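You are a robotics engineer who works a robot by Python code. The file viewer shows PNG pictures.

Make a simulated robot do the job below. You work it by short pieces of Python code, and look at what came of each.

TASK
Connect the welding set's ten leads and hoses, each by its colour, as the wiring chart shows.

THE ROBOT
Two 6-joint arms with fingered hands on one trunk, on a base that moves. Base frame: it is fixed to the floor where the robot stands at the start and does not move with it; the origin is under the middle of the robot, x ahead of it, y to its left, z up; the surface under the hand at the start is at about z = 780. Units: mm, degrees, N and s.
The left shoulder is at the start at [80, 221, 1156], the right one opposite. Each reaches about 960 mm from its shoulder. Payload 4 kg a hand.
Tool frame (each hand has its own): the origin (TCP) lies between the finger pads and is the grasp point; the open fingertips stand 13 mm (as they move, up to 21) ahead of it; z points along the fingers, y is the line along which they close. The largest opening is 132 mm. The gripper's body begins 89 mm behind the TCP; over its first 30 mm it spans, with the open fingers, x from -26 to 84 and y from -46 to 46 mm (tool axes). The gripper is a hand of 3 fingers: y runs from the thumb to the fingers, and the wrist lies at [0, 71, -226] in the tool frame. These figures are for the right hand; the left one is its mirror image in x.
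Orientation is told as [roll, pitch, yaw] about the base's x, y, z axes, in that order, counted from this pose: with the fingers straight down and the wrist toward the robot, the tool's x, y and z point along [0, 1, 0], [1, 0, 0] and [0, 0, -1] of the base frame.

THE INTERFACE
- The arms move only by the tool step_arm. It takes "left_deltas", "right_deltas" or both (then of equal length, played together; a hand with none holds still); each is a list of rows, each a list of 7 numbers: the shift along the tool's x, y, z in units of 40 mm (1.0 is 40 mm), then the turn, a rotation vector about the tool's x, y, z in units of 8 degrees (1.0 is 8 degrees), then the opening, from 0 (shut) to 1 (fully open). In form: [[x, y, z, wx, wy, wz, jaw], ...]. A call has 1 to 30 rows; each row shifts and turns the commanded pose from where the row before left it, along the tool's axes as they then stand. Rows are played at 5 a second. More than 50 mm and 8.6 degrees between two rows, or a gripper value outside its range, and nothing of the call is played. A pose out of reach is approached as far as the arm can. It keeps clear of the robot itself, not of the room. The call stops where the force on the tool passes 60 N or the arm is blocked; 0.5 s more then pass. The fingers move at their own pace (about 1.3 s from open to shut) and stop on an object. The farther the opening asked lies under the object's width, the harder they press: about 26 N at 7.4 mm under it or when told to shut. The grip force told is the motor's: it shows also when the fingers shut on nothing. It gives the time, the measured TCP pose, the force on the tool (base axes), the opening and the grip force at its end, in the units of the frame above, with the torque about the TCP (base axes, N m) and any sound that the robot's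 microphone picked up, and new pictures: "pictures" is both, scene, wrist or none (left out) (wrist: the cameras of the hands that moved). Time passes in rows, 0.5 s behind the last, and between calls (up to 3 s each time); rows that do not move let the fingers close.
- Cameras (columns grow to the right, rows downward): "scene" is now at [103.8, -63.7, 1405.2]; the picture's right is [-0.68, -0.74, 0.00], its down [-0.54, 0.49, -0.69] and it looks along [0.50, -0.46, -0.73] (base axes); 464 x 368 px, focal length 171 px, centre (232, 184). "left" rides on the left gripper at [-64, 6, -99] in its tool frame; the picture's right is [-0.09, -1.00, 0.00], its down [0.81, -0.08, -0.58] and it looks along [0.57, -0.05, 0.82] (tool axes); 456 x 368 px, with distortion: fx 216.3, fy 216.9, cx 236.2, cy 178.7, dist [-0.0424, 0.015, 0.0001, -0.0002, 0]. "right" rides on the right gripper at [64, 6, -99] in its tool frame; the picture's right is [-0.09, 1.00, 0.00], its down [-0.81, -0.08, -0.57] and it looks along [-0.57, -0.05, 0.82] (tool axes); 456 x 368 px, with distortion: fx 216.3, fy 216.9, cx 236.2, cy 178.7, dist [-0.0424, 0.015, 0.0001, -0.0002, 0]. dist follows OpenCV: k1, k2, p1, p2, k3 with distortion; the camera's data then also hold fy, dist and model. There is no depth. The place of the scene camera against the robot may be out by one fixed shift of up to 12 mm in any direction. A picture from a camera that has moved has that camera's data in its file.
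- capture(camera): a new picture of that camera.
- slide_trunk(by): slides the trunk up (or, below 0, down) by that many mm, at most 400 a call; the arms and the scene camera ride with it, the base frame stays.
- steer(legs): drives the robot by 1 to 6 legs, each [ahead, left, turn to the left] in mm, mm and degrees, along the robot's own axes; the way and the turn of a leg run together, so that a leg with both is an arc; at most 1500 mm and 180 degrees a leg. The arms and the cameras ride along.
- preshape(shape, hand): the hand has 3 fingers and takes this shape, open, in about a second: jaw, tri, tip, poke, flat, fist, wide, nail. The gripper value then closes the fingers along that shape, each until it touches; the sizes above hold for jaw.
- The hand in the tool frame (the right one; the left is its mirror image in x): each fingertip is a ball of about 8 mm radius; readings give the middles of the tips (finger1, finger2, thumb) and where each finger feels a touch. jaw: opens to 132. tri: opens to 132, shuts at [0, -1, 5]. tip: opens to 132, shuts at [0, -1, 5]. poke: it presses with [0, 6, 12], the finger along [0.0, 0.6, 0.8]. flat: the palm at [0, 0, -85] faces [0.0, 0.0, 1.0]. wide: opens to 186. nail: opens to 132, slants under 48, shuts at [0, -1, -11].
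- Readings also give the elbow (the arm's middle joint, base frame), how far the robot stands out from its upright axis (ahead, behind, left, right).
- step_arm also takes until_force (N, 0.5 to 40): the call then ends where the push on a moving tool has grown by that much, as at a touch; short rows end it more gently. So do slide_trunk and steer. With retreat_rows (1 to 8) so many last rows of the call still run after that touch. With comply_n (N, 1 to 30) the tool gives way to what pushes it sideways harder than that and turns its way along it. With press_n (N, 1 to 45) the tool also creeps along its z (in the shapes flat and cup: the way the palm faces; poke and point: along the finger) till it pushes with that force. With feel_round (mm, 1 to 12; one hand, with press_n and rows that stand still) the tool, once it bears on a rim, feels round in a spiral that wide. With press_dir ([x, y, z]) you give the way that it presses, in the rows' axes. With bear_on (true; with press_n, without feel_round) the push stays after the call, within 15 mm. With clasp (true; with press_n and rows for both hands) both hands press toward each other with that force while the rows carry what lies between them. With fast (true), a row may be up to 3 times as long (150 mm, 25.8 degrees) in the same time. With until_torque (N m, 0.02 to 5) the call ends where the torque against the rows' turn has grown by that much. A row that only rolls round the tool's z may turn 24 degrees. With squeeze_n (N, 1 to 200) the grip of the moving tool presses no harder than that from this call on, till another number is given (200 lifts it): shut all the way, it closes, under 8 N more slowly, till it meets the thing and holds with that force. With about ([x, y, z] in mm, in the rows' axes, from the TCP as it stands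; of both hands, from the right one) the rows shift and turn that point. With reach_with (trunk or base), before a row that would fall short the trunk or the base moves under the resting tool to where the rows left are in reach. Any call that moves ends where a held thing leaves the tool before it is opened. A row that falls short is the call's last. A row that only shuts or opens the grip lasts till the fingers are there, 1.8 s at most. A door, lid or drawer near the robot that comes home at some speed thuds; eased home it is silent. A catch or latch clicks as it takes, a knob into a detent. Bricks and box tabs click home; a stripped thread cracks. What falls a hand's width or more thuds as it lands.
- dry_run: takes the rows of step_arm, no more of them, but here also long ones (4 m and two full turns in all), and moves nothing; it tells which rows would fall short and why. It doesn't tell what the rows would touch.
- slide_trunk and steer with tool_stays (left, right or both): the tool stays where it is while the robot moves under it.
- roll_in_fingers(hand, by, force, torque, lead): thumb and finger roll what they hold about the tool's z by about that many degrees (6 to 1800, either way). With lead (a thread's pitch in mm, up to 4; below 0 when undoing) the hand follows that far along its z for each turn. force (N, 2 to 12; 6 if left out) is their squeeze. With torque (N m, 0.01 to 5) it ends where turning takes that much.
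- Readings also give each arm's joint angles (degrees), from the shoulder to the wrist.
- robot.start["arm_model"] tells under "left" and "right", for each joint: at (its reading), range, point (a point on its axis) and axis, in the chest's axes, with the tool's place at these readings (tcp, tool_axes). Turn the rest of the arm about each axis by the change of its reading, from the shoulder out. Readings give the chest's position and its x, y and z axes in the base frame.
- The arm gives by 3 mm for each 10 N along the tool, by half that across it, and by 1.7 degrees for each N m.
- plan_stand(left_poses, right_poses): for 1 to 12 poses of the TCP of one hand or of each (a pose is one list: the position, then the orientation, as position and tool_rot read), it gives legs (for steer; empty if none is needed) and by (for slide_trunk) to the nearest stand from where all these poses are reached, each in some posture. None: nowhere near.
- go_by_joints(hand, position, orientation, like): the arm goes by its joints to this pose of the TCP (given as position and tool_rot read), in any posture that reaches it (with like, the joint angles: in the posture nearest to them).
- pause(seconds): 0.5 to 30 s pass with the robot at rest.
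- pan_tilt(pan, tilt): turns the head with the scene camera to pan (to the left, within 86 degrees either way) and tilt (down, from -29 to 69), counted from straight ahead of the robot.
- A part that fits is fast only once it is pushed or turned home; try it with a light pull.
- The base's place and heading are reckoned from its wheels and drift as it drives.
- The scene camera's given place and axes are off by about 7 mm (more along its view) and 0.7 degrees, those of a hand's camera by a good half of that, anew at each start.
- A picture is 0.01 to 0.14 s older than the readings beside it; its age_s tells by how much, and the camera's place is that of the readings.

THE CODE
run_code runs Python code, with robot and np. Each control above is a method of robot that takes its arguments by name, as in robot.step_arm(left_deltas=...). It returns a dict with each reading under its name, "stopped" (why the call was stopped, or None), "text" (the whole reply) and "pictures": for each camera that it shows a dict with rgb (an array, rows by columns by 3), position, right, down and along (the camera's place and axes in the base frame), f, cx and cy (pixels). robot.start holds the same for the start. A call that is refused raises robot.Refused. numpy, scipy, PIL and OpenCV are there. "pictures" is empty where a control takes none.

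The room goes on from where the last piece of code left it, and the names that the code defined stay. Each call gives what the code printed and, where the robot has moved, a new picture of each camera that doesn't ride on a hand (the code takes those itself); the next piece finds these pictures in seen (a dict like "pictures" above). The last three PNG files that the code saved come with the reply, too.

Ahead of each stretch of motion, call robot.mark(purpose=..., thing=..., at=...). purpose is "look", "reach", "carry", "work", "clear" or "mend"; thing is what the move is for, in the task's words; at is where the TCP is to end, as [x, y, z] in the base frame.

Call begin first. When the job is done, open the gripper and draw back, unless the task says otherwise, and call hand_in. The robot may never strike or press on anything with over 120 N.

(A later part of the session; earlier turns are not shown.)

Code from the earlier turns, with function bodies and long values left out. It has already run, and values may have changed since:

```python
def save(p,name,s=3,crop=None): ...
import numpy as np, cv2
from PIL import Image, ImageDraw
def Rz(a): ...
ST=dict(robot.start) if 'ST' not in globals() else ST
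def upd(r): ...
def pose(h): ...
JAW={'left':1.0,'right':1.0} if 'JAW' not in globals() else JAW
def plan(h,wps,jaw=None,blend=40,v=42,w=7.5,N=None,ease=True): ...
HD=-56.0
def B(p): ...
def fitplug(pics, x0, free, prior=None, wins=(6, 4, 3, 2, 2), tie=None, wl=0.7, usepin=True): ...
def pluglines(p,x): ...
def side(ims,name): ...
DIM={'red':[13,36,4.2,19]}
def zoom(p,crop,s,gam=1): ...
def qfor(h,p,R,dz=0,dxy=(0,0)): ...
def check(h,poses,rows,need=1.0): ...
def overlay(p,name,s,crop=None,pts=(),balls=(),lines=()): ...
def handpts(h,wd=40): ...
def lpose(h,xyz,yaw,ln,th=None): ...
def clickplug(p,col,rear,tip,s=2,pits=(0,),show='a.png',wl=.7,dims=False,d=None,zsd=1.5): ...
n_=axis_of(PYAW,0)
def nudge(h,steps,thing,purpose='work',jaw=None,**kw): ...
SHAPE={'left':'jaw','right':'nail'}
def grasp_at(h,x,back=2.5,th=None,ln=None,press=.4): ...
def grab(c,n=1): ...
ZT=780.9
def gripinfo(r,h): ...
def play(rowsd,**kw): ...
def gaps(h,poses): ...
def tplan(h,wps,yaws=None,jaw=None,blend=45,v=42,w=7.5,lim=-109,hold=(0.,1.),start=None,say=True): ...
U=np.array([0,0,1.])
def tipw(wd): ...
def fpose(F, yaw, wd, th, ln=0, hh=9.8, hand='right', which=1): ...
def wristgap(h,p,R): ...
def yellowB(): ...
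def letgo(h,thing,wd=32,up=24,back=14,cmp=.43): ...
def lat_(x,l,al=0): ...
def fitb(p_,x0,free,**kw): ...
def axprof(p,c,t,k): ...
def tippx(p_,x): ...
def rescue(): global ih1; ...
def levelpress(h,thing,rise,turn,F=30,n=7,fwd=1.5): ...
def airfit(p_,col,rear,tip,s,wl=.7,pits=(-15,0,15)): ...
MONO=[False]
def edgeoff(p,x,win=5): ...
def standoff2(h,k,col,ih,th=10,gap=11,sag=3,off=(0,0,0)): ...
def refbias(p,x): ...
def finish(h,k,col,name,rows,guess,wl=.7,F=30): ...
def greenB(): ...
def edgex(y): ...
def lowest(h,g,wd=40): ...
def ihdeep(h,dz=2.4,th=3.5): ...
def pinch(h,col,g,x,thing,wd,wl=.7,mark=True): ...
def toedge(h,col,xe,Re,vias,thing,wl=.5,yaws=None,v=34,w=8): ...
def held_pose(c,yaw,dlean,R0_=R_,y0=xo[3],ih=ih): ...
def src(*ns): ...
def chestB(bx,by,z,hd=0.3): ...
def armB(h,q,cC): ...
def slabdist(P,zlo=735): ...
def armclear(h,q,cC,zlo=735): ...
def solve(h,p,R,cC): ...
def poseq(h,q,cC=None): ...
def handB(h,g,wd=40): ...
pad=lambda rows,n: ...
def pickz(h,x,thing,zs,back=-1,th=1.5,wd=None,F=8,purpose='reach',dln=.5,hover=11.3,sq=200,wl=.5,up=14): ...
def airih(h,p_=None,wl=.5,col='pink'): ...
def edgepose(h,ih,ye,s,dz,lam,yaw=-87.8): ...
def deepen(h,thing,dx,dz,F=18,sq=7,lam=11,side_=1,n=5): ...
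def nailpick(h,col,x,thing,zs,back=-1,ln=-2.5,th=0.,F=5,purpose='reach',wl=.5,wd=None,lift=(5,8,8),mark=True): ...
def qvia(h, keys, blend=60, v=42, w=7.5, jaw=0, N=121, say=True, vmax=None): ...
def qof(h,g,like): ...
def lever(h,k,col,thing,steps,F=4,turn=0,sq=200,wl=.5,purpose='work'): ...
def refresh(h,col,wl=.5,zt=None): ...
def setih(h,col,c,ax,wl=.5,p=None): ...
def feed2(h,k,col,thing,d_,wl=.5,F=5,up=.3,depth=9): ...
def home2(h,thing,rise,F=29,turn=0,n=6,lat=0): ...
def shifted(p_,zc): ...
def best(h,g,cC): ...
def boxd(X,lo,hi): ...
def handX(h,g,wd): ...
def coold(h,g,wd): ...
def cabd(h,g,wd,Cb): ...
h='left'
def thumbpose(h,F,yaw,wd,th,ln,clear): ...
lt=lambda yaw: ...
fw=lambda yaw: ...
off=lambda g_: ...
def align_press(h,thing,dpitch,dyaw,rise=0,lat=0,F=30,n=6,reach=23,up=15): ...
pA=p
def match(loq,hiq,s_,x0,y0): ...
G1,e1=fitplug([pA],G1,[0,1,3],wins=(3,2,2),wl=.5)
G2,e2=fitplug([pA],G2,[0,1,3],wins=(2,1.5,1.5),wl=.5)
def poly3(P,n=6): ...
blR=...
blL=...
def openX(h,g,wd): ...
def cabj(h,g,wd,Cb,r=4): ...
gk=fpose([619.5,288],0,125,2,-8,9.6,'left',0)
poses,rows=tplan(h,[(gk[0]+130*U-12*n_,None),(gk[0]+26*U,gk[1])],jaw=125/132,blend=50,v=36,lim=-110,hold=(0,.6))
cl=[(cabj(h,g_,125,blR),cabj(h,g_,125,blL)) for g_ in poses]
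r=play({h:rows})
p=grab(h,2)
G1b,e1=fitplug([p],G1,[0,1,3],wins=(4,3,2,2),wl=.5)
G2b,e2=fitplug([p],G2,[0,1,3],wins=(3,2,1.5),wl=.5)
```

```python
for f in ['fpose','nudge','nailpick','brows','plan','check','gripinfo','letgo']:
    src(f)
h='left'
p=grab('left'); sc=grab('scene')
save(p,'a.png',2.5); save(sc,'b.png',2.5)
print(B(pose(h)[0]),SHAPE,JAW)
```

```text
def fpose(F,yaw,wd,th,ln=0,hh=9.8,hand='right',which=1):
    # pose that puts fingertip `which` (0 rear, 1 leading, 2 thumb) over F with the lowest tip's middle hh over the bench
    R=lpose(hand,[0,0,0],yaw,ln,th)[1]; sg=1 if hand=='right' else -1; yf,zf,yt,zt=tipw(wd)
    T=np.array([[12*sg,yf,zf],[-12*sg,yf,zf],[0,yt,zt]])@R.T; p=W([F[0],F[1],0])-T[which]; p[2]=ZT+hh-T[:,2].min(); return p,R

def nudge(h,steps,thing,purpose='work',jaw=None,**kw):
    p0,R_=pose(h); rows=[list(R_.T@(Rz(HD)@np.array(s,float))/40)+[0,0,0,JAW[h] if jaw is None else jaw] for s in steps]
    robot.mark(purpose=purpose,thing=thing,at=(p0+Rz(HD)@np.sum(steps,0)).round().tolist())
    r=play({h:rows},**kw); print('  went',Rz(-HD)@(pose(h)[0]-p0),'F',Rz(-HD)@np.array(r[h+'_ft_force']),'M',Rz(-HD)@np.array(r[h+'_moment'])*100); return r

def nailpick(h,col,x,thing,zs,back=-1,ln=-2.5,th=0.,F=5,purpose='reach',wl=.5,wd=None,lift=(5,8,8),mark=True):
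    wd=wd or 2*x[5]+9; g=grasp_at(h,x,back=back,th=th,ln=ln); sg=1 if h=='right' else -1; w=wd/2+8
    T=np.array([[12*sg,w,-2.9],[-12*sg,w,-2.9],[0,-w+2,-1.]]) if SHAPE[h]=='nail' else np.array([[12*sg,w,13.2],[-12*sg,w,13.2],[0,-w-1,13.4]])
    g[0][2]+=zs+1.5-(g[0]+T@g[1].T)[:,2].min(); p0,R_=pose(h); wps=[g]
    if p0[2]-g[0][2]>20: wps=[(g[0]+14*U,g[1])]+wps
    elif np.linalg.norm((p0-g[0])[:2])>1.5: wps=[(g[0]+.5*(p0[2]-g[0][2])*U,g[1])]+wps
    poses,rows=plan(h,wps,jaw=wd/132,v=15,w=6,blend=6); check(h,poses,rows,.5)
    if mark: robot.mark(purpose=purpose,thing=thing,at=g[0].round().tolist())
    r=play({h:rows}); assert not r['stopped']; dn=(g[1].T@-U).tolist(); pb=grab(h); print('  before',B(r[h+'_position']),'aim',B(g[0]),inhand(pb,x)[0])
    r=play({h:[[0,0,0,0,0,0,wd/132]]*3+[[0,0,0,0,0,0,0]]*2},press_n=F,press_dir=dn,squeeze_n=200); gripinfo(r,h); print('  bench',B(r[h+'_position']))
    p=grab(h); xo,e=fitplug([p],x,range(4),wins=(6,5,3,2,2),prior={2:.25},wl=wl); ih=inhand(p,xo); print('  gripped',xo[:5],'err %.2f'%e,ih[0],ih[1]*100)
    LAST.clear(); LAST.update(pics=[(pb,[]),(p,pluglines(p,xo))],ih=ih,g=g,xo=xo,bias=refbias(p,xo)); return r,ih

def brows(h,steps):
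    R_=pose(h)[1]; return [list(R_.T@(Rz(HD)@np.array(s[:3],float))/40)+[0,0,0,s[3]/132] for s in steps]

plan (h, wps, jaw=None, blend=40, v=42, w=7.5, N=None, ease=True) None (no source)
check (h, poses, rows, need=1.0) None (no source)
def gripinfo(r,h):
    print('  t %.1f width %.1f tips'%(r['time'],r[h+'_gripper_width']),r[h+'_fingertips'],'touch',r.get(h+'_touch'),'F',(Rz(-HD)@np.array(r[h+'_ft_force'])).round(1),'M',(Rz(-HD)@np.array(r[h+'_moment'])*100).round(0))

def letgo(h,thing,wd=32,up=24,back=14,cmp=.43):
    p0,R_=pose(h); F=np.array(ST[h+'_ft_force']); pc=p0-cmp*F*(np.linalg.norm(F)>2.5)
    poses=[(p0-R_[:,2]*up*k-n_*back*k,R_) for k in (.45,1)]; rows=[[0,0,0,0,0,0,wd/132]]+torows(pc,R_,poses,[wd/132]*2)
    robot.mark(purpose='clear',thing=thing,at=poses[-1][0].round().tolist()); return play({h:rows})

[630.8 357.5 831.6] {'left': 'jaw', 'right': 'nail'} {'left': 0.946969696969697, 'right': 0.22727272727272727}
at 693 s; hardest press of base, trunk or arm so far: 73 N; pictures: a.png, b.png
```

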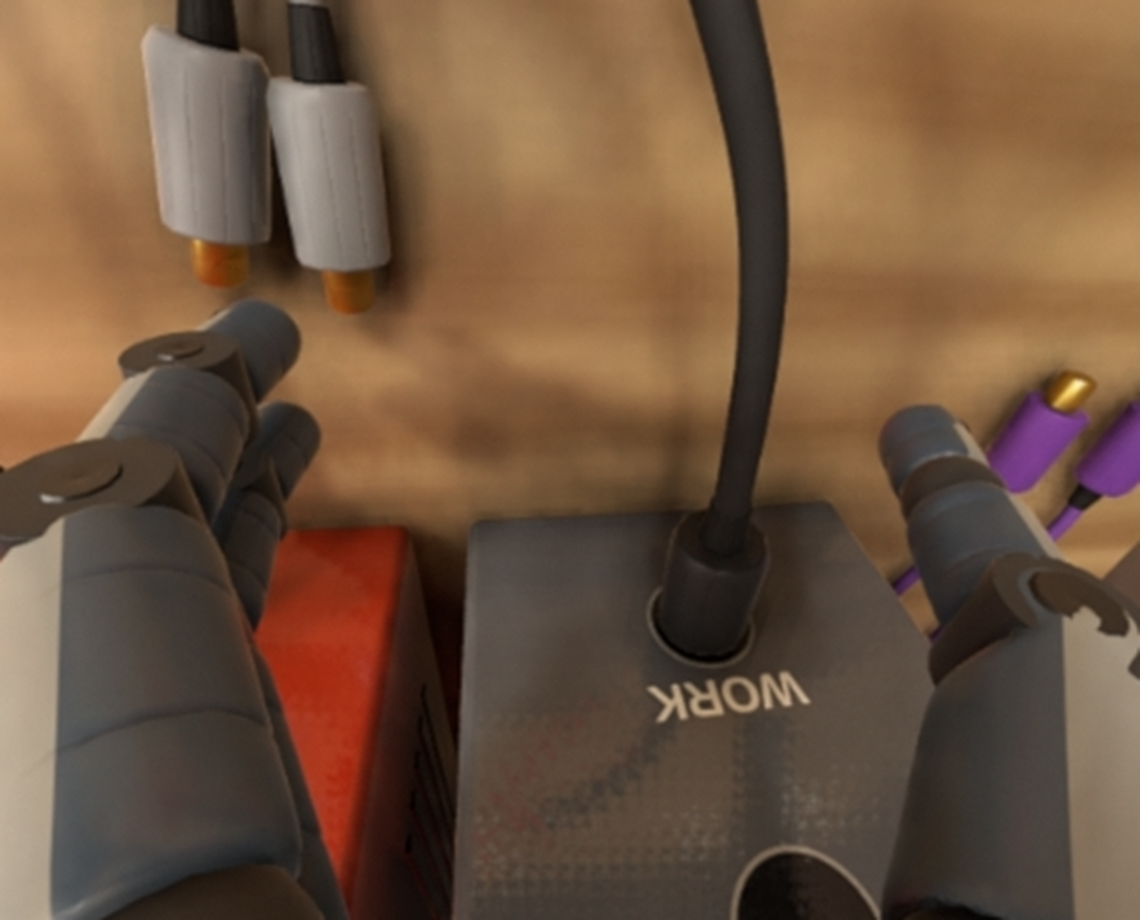

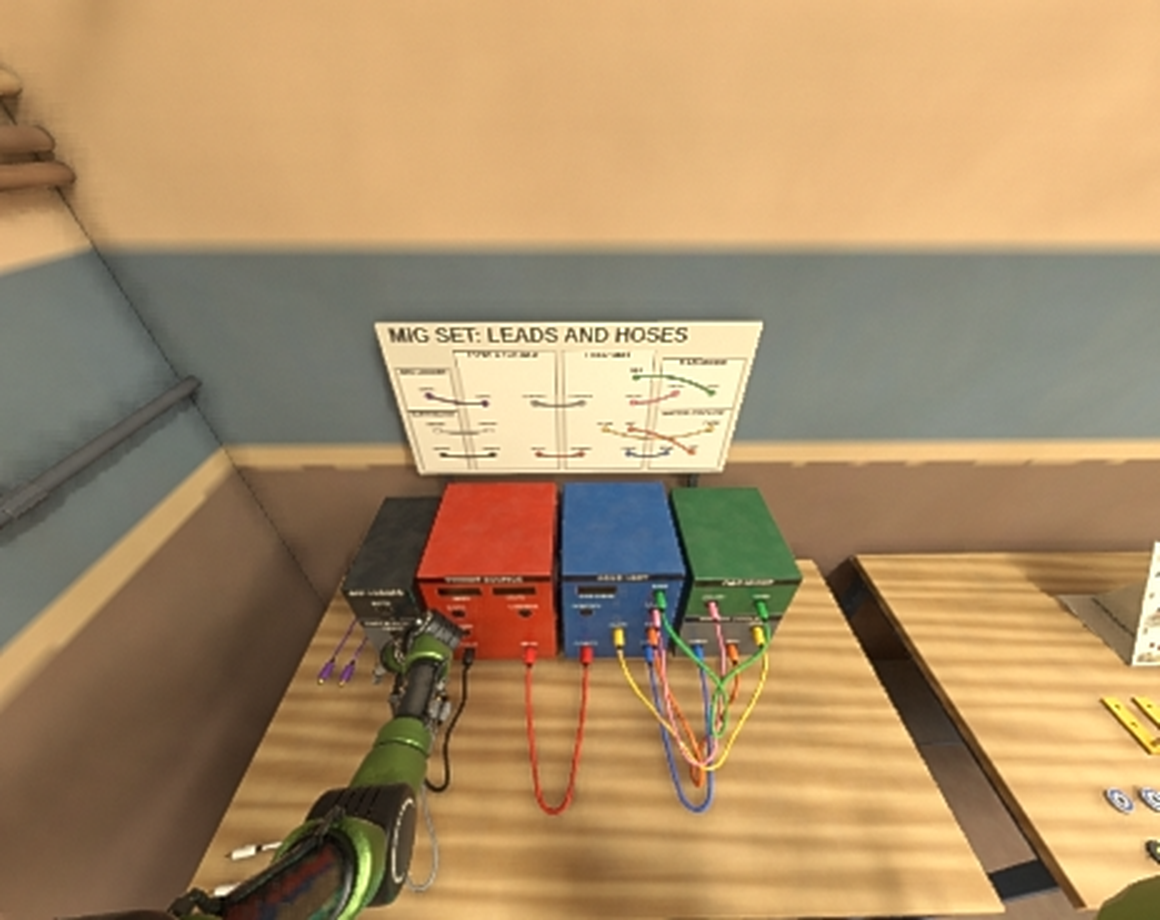

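```python
h='left'
gk=fpose([618.3,287.2],0,125,2,-8,9.6,'left',0)
print(B(gk[0]),B(pose(h)[0]),cabj(h,gk,125,blL),cabj(h,gk,125,blR))
p0,R_=pose(h)
poses,rows=plan(h,[(gk[0]+13*U,gk[1]),gk],jaw=125/132,v=14,w=6,blend=5); check(h,poses,rows,.5)
robot.mark(purpose='reach',thing='grey lead plug',at=gk[0].round().tolist())
r=play({h:rows},until_force=6); print(r['stopped'],B(r[h+'_position'])); gripinfo(r,h)
p=grab(h); save(p,'a.png',2.5)
Fp=pose(h)[0]+pose(h)[1]@np.array(r[h+'_fingertips']['finger1'] if isinstance(r[h+'_fingertips'],dict) else r[h+'_fingertips'][0]); print(B(Fp))
```

```text
[630.1 356.  805.3] [630.8 357.5 831.6] 18.2 23.9
left margin 42.8 end q [  5.  20.  47. -52. -69. -74.]
t 695.1 stopped: None {}
  left [823.7, -244.4, 805.6] [2.2, 7.6, -146.3] F [0.2, -0.3, 0.4] M [-0.02, -0.01, -0.02] w 125.2 g 0.1 q [  5.5  18.8  49.  -51.4 -69.2 -75.5]
  >> left joints allow a turn about the tool's z of: [70.0, -50.0]
  >> hardest press of base, trunk or arm so far: 73 N
  >> stops so far: 2
None [628.5 354.9 805.6]
  t 695.1 width 125.2 tips [[-11.8, 70.3, 5.7], [12.4, 70.7, 4.9], [0.2, -71.9, 3.6]] touch None F [ 0.4 -0.   0.4] M [-0. -2. -2.]
[616.7 285.5 789.9]
at 695 s; hardest press of base, trunk or arm so far: 73 N; pictures: scene, a.png
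```

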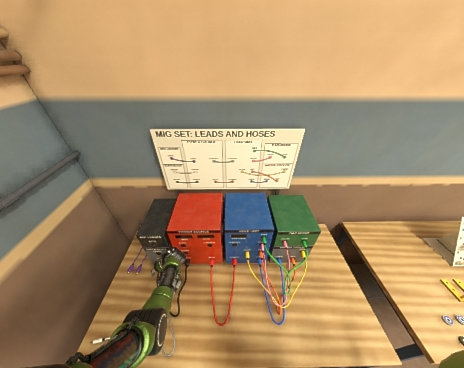

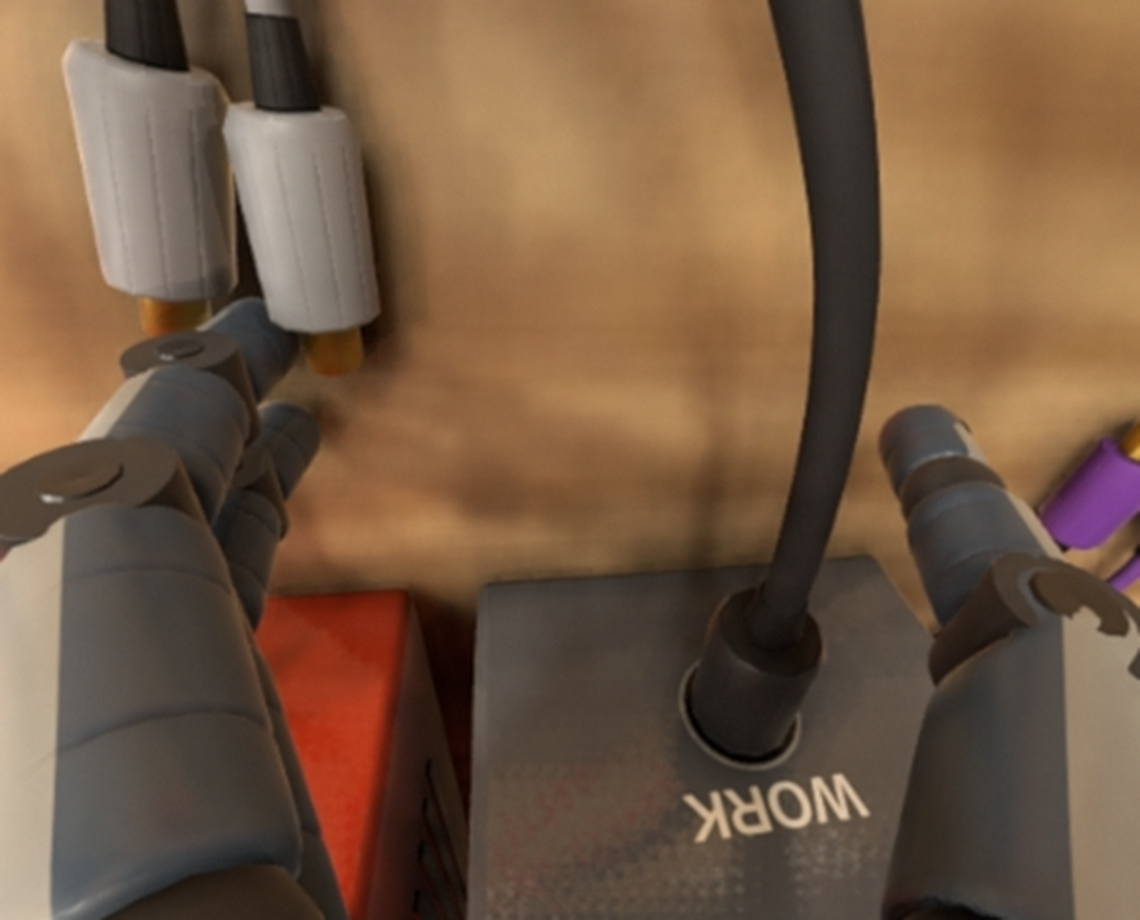

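```python
r=nudge(h,[(0,6,0),(-.5,8,0),(-1,9,0),(-1.2,9,0)],'grey lead plug')
p=grab(h); save(p,'a.png',2.5); gripinfo(r,h)
def ftip(h,i=0): 
    p0,R_=pose(h); return B(p0+R_@np.array(ST[h+'_fingertips'][i]))
print(ftip(h))
```

```text
t 697.1 stopped: None {}
  left [849.5, -225.4, 804.8] [2.2, 7.6, -146.3] F [0.1, 0.3, 0.0] M [-0.01, 0.0, 0.04] w 125.3 g 0.1 q [  9.5  19.3  48.3 -52.1 -66.1 -77.8]
  >> left joints allow a turn about the tool's z of: [70.0, -40.0]
  >> hardest press of base, trunk or arm so far: 73 N
  >> stops so far: 2
  went [-1.5 32.6 -0.6] F [-0.2  0.3  0. ] M [-0.6 -0.8  4. ]
  t 697.1 width 125.3 tips [[-11.8, 70.3, 5.7], [12.4, 70.7, 4.9], [0.2, -71.9, 3.6]] touch None F [-0.2  0.3  0. ] M [-1. -1.  4.]
[614.6 318.7 788.9]
at 697 s; hardest press of base, trunk or arm so far: 73 N; pictures: scene, a.png
```

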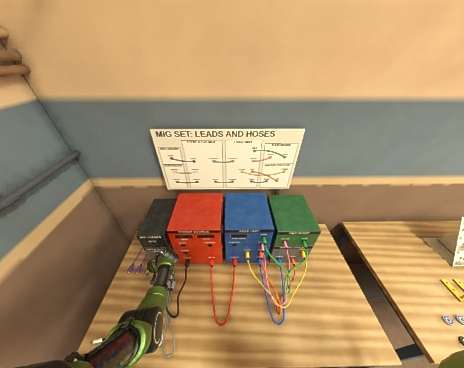

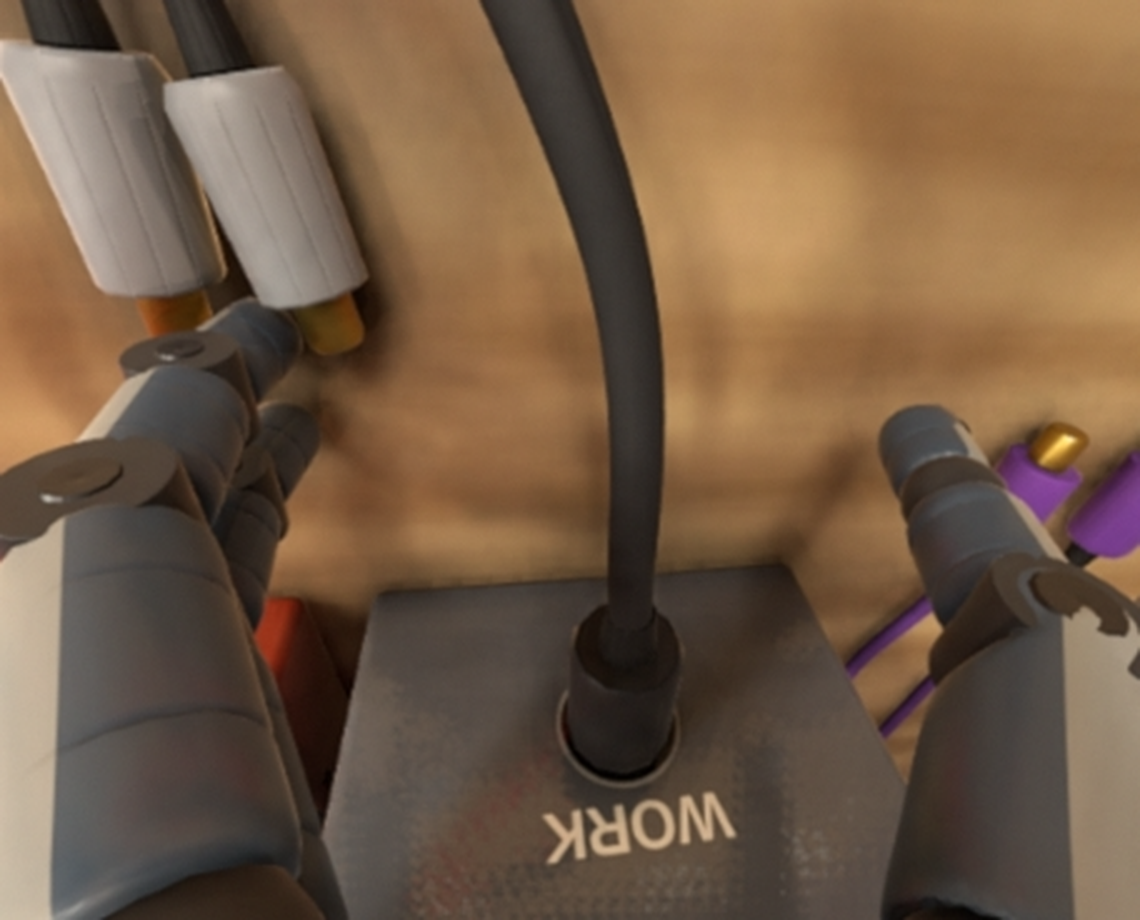

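```python
MONO[0]=True
G1c=clickplug(p,'grey',(228,88),(338,350),2.5,show='t1.png')
G2c=clickplug(p,'grey',(80,60),(185,335),2.5,show='t2.png')
side([Image.open('t1.png').crop((912,0,912+640,736)),Image.open('t2.png').crop((912,0,912+640,736))],'a.png')
sc=grab('scene'); zoom(sc,(90,230,230,368),7,.8).save('b.png')
zoom(p,(0,0,200,180),5,.7).save('c.png')
```

```text
grey [584.4 330.3 793.2  11.2   0.    9.6  34.8   5.4  13.4] err 0.22 click length 45.7
grey [583.8 306.3 790.3  -0.9   0.    9.6  34.8   5.4  13.4] err 0.24 click length 44.0
at 697 s; hardest press of base, trunk or arm so far: 73 N; pictures: a.png, b.png, c.png
```

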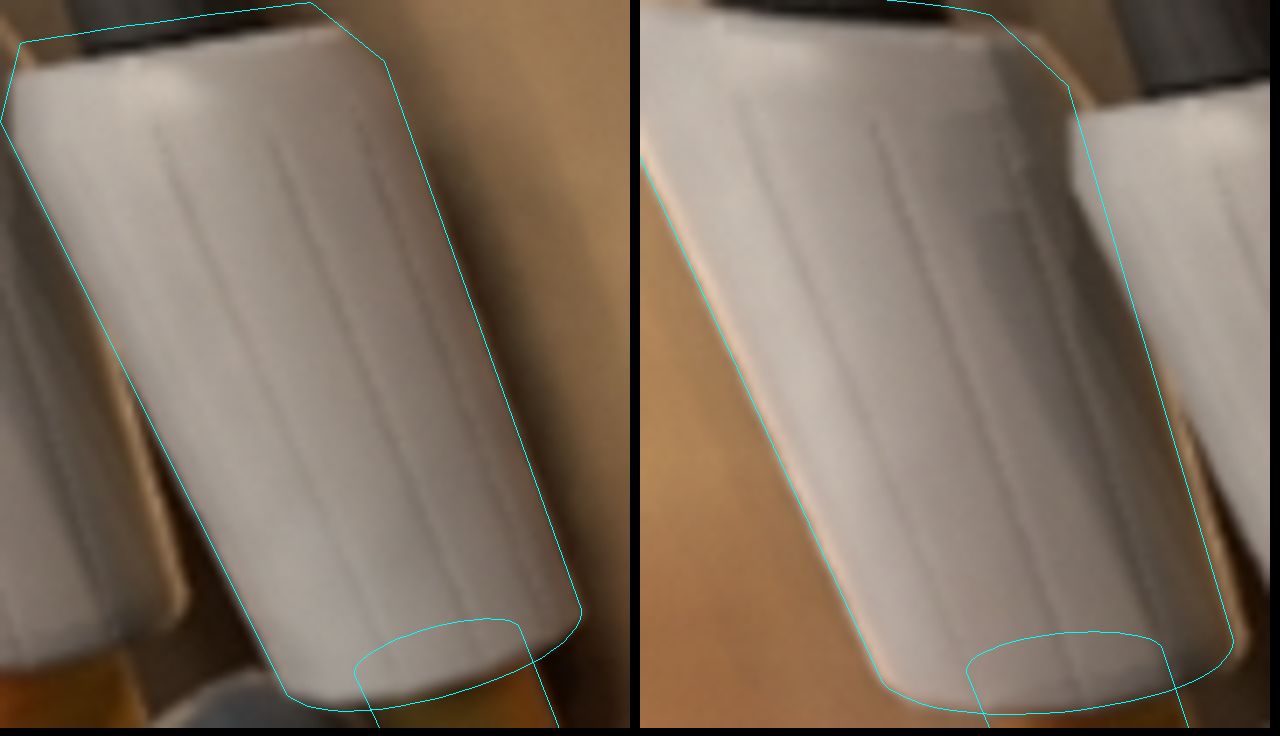

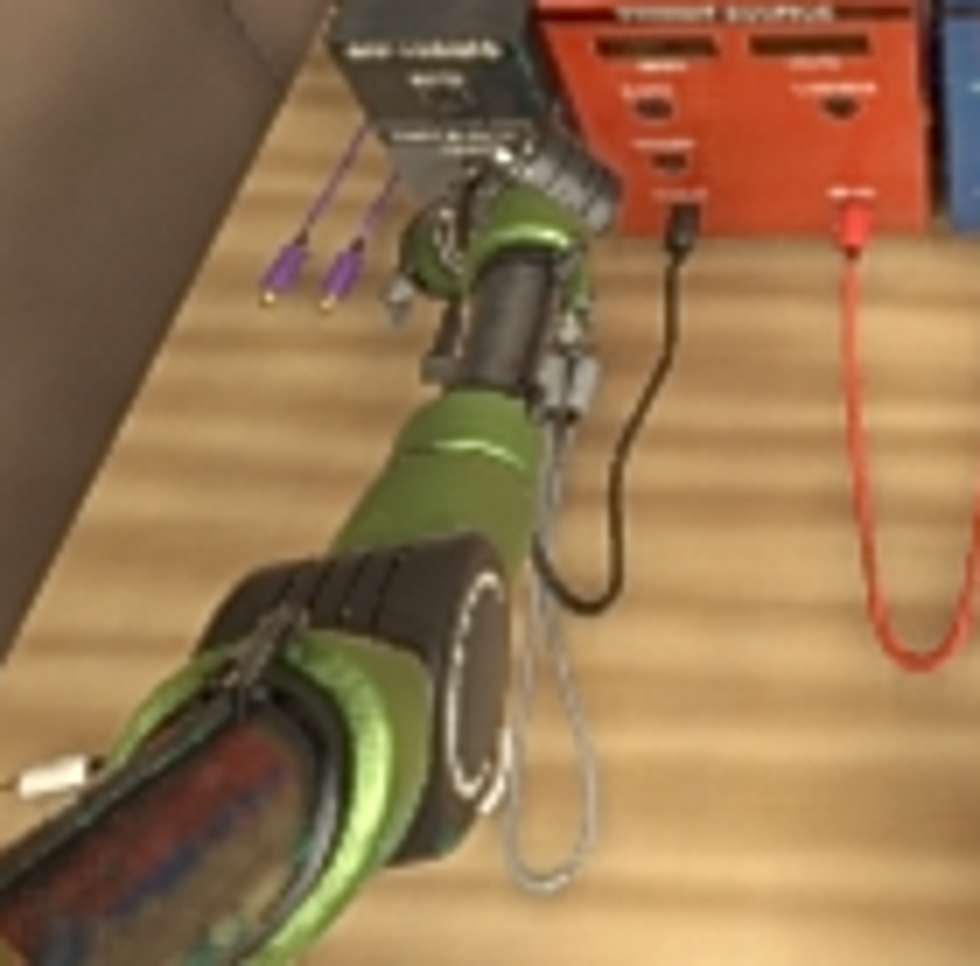

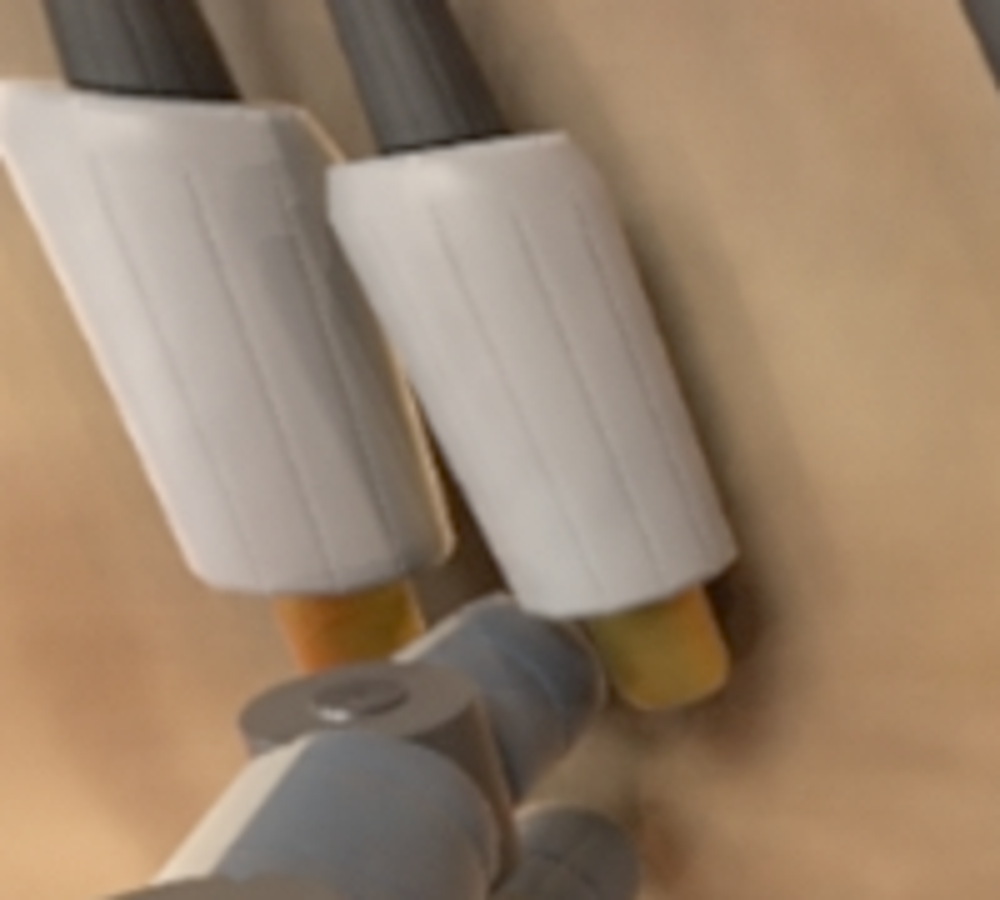

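```python
p0,R_=pose(h)
g1=lpose(h,[590,352,0],0,-3,2); g1[0][2]=p0[2]+62
wps=[(p0+Rz(HD)@np.array([2,-2,14.]),R_),(p0+Rz(HD)@np.array([-8,-6,48.]),R_),g1]
poses,rows=plan(h,wps,jaw=125/132,v=24,w=5,blend=12); check(h,poses,rows,.5)
print([ (cabj(h,g,125,blL),cabj(h,g,125,blR)) for g in poses]); print([B(g[0]) for g in poses])
robot.mark(purpose='mend',thing='grey lead plug',at=g1[0].round().tolist())
r=play({h:rows}); p=grab(h); save(p,'a.png',2.5)
sc=grab('scene'); zoom(sc,(90,230,230,368),7,.8).save('b.png')
```

```text
left margin 36.6 end q [  8.   8.  76. -43. -78. -91.]
[(49.5, 55.1), (52.3, 57.3), (54.0, 57.4), (46.9, 47.7), (42.7, 40.5), (41.4, 37.3)]
[array([627.8, 386. , 814.7]), array([624. , 383.7, 833.5]), array([617. , 379.5, 850.8]), array([604.7, 367.2, 859. ]), array([594.5, 356.6, 864. ]), array([590. , 352. , 866.2])]
t 698.9 stopped: None {}
  left [797.5, -214.1, 868.2] [2.2, 3.3, -145.7] F [0.1, -0.4, 0.8] M [0.02, -0.02, -0.04] w 125.3 g 0.2 q [  7.7   7.2  77.4 -43.3 -78.9 -90.7]
  >> left joints allow a turn about the tool's z of: [60.0, -80.0]
  >> hardest press of base, trunk or arm so far: 73 N
  >> stops so far: 2
at 699 s; hardest press of base, trunk or arm so far: 73 N; pictures: scene, a.png, b.png
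```

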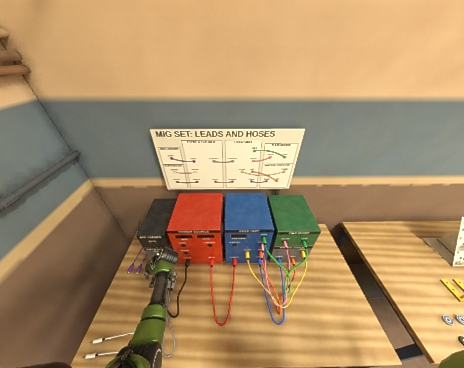

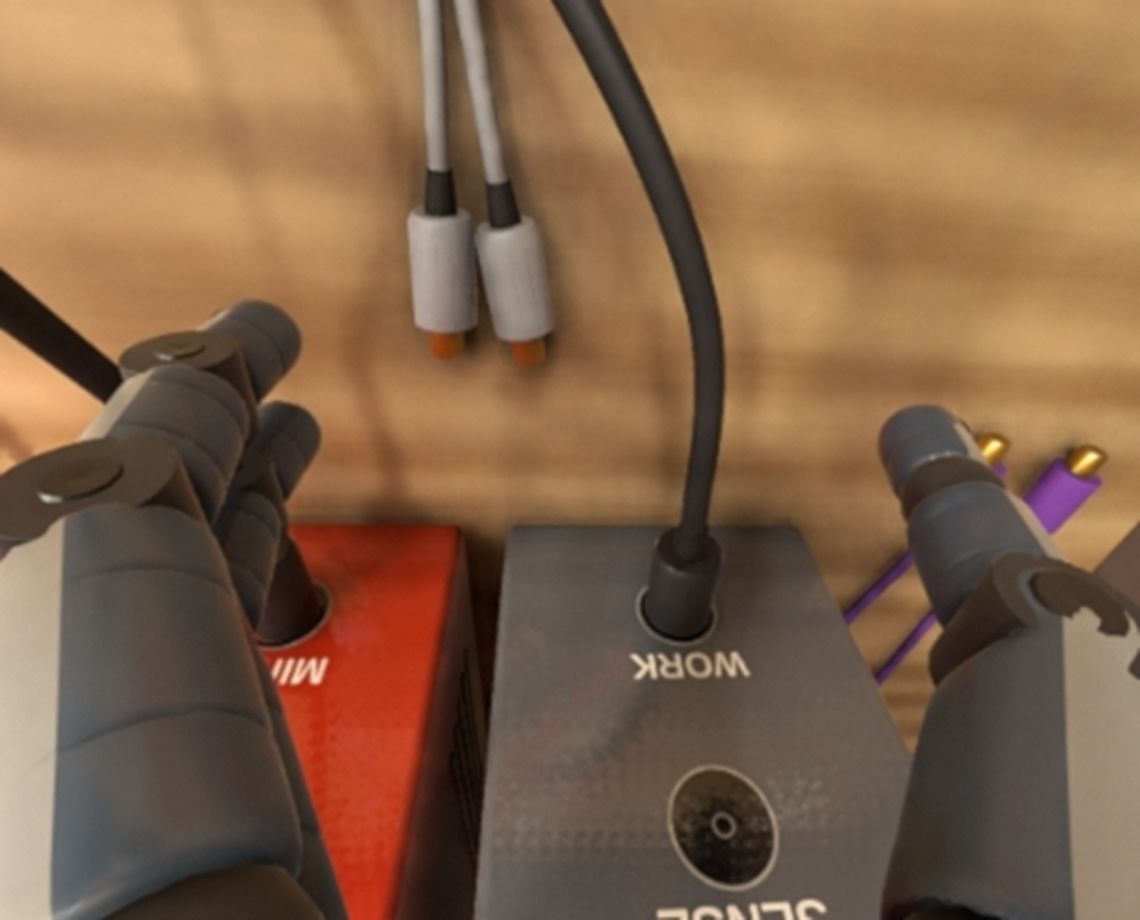

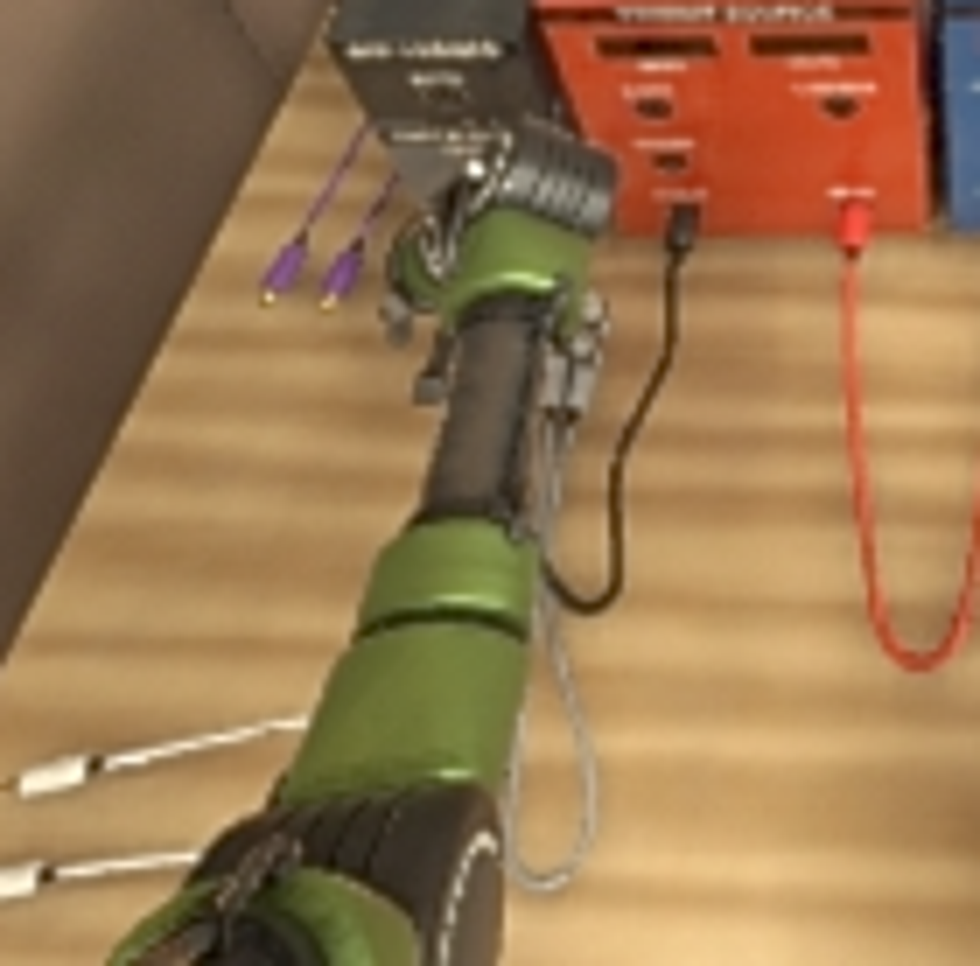

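```python
G1d=clickplug(p,'grey',(506,228),(530,362),2.5,show='t1.png')
G2d=clickplug(p,'grey',(440,218),(446,357),2.5,show='t2.png')
side([Image.open('t1.png').crop((912,0,912+640,736)),Image.open('t2.png').crop((912,0,912+640,736))],'a.png')
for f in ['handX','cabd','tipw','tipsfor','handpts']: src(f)
for y in (294,298,302,306,310):
    x=G2d.copy(); x[1]=y
    SHAPE[h]='nail'; gn=grasp_at(h,x,back=-.5,th=1.2,ln=-2.6); 
    try: a=[cabd(h,gn,wd,c) for wd in (28,19) for c in (blL,blR)]
    except Exception as e: a=e
    SHAPE[h]='jaw'; gj=grasp_at(h,x,back=-.5,th=1.2,ln=-1)
    print(y,'nail',a,'jaw',[cabj(h,gj,wd,c) for wd in (28,19) for c in (blL,blR)])
print(np.array(blL)[:,:3].round(0).tolist()); print(np.array(blR)[:,:3].round(0).tolist())
```

```text
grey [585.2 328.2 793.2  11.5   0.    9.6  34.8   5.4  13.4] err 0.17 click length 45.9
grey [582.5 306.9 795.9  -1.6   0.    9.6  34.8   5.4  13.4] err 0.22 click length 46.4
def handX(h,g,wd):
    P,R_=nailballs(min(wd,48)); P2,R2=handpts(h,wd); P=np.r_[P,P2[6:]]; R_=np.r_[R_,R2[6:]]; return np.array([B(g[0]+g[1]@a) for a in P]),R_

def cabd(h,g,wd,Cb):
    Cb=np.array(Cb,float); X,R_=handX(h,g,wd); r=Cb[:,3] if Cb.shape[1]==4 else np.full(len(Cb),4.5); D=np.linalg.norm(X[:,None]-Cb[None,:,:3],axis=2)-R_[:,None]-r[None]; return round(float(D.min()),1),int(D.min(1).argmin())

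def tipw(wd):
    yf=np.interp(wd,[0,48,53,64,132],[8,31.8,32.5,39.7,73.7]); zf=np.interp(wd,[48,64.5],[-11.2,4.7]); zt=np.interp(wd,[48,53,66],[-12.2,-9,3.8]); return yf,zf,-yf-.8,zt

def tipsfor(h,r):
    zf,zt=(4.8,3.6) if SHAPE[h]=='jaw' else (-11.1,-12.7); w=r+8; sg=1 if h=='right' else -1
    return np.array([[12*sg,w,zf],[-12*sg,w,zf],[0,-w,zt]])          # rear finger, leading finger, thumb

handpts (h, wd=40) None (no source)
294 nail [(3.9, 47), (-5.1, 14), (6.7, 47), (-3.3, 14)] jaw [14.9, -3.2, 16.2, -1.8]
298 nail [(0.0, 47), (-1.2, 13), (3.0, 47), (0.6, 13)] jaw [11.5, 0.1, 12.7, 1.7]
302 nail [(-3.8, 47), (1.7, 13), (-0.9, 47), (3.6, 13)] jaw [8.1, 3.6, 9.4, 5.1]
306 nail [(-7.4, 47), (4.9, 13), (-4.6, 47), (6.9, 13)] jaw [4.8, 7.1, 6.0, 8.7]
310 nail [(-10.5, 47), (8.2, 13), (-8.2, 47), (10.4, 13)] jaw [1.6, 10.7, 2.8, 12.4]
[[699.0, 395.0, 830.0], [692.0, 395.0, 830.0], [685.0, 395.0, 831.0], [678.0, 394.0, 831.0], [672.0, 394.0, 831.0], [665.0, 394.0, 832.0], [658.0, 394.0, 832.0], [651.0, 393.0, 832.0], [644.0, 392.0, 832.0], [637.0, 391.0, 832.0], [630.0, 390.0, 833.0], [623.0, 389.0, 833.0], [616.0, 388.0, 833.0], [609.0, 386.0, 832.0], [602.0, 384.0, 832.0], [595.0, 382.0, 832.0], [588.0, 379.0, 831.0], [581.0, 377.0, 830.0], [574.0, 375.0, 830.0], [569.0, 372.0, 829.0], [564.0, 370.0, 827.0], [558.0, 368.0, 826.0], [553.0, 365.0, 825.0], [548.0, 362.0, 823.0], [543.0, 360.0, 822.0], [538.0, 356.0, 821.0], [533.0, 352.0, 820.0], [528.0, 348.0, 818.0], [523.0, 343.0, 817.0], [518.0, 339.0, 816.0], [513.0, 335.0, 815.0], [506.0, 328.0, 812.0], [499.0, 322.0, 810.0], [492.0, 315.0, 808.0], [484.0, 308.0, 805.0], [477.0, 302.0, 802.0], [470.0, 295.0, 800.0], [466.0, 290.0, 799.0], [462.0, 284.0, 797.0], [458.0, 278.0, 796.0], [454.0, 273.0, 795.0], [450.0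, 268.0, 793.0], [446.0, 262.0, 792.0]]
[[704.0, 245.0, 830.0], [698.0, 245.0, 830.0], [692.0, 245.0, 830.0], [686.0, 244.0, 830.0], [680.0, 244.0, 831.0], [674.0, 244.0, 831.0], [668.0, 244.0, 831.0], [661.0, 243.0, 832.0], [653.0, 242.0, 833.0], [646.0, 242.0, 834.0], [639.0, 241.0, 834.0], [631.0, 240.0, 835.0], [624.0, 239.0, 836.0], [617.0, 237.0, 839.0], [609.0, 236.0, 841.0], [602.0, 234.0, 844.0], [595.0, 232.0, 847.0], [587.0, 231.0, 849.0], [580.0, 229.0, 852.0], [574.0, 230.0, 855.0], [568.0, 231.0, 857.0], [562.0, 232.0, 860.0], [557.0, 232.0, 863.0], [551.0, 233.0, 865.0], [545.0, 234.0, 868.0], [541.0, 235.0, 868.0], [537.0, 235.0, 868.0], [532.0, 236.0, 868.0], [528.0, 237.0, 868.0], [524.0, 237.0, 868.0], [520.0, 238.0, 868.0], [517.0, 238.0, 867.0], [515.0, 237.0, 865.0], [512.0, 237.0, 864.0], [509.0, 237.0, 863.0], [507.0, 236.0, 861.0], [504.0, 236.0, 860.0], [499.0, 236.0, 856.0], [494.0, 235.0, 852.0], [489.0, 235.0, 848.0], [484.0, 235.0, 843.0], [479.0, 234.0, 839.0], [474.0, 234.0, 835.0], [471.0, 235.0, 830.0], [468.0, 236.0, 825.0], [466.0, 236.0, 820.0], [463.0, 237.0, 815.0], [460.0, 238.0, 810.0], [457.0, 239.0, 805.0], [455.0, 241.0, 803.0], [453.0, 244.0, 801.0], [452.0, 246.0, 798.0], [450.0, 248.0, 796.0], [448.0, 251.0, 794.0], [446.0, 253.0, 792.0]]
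at 699 s; hardest press of base, trunk or arm so far: 73 N; pictures: t1.png, t2.png, a.png
```

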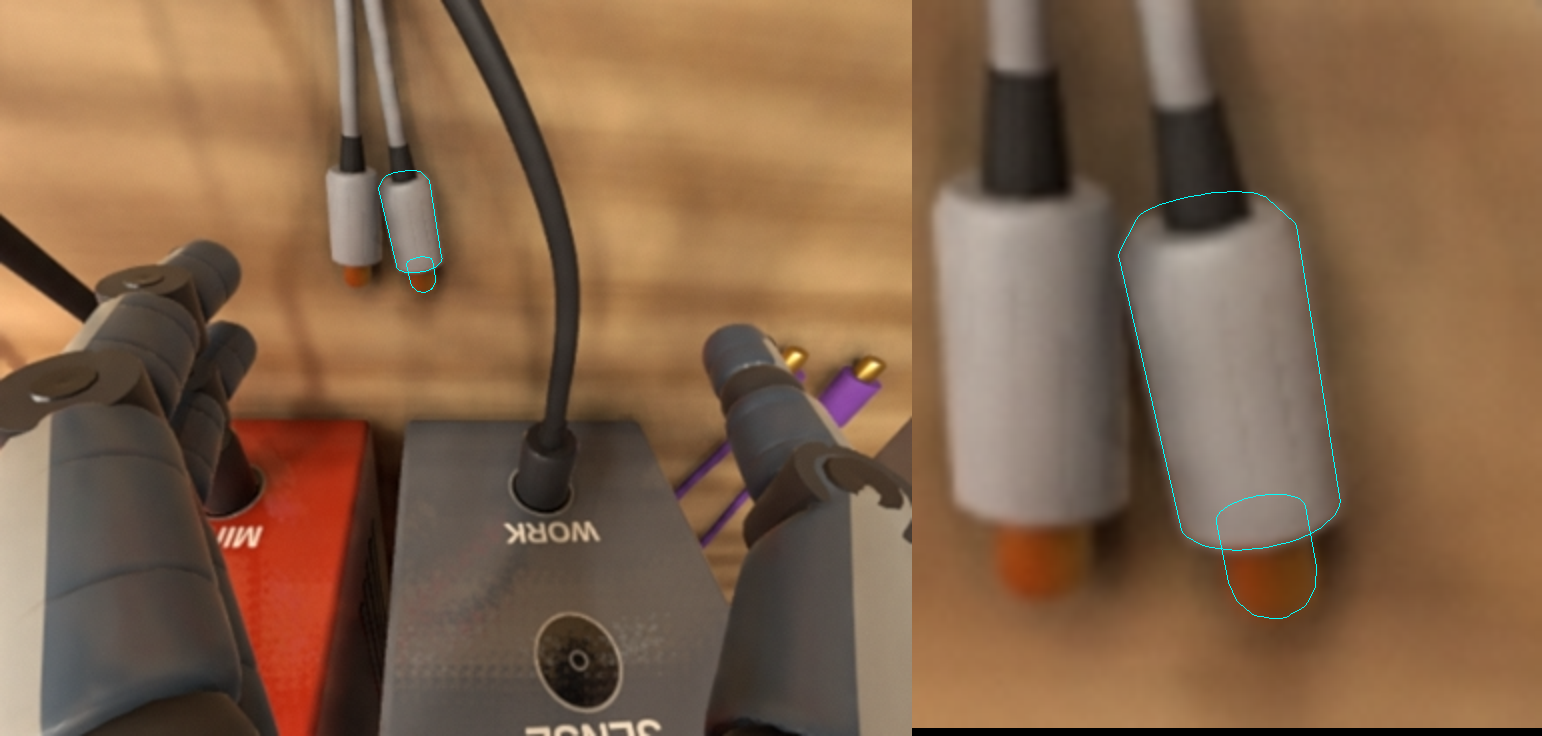

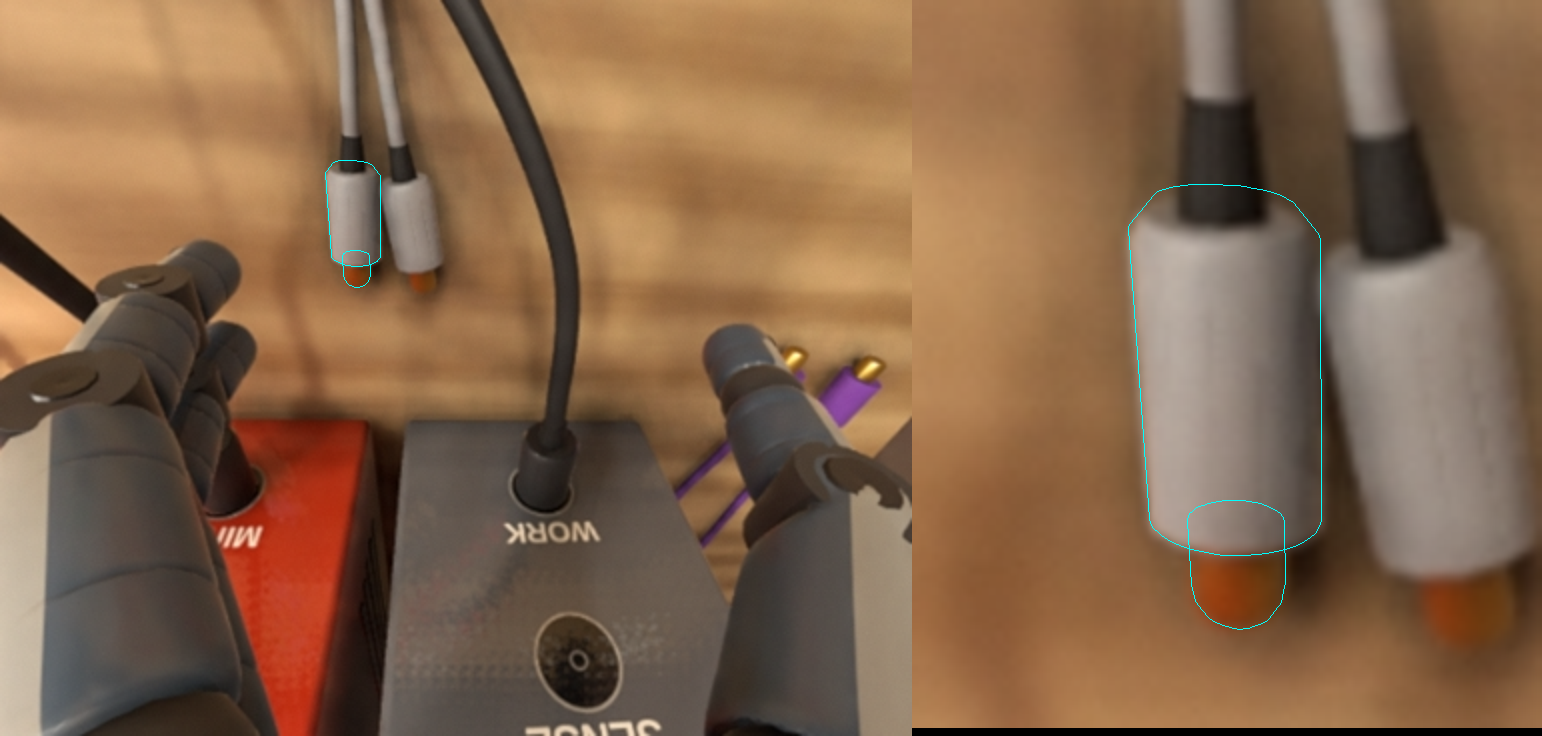

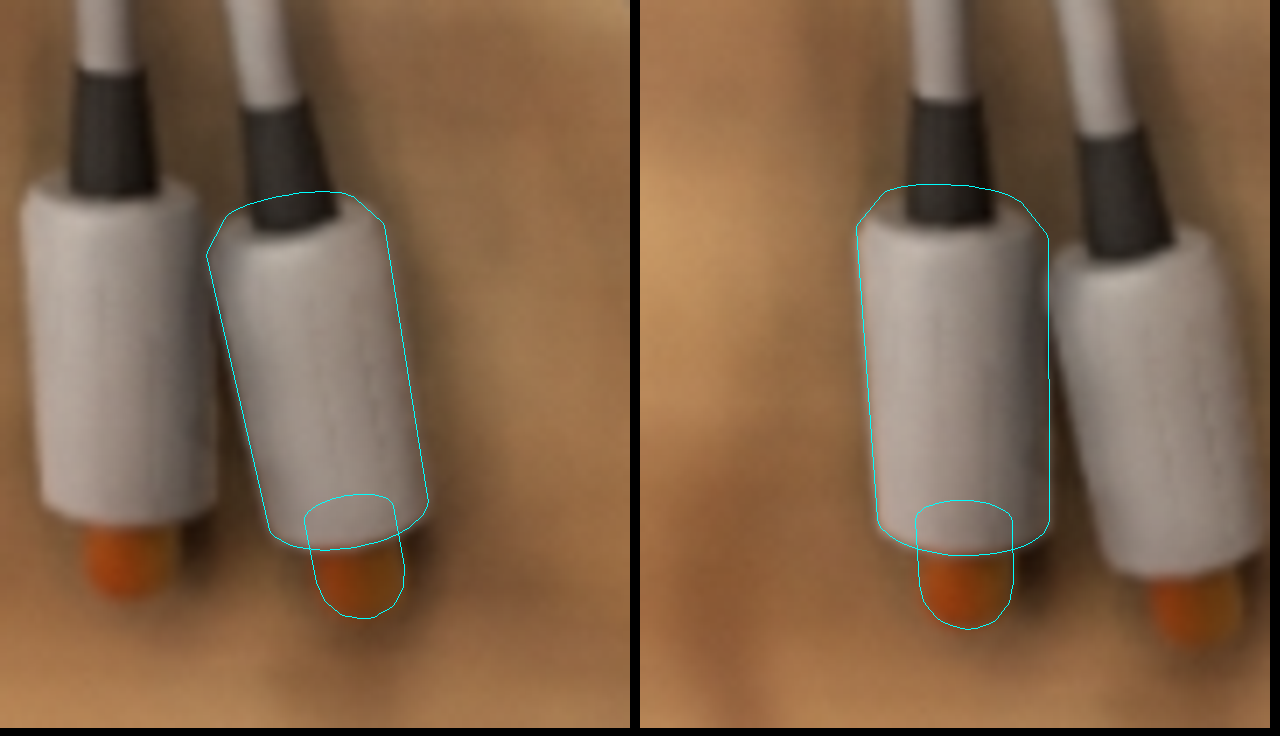

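```python
for X_ in (G1d,G2d):
    X_[2]=ZT+9.7
G1d,e=fitplug([p],G1d,[0,1,3],wins=(6,4,3,2),wl=.7); G2d,e2=fitplug([p],G2d,[0,1,3],wins=(6,4,3,2),wl=.7); print(G1d,e,G2d,e2)
gj=grasp_at(h,G2d,back=-.5,th=1.2,ln=-1); print(B(gj[0]))
gh=(gj[0]+Rz(HD)@np.array([0,-8.,25]),gj[1])
p0,R_=pose(h)
via=(np.r_[gh[0][:2]+(Rz(HD)@np.array([0,8,0]))[:2],p0[2]-2],gj[1])
poses,rows=plan(h,[via,gh],jaw=28/132,v=14,w=5,blend=18); check(h,poses,rows,.5)
wds=np.maximum(28,125-20*np.arange(1,len(poses)+1))
print([(B(g[0]).round(0).tolist(),cabj(h,g,w_,blL),cabj(h,g,w_,blR)) for g,w_ in zip(poses,wds)])
```

```text
[586.5 328.  790.6  11.7   0.    9.6  34.8   5.4  13.4] 0.2180958179891628 [585.1 305.6 790.6  -1.2   0.    9.6  34.8   5.4  13.4] 0.22356246455730666
[585.6 305.5 794.8]
left margin 33.7 end q [  2.   9.  67. -42. -76. -82.]
[([589.0, 343.0, 868.0], 30.5, 39.1), ([588.0, 330.0, 868.0], 22.4, 33.9), ([587.0, 317.0, 866.0], 26.3, 28.3), ([586.0, 307.0, 859.0], 34.4, 22.0), ([586.0, 302.0, 847.0], 33.6, 16.5), ([586.0, 300.0, 834.0], 28.1, 8.2), ([586.0, 298.0, 824.0], 24.2, 2.2), ([586.0, 298.0, 820.0], 22.5, 0.5)]
at 699 s; hardest press of base, trunk or arm so far: 73 N; pictures: scene
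```

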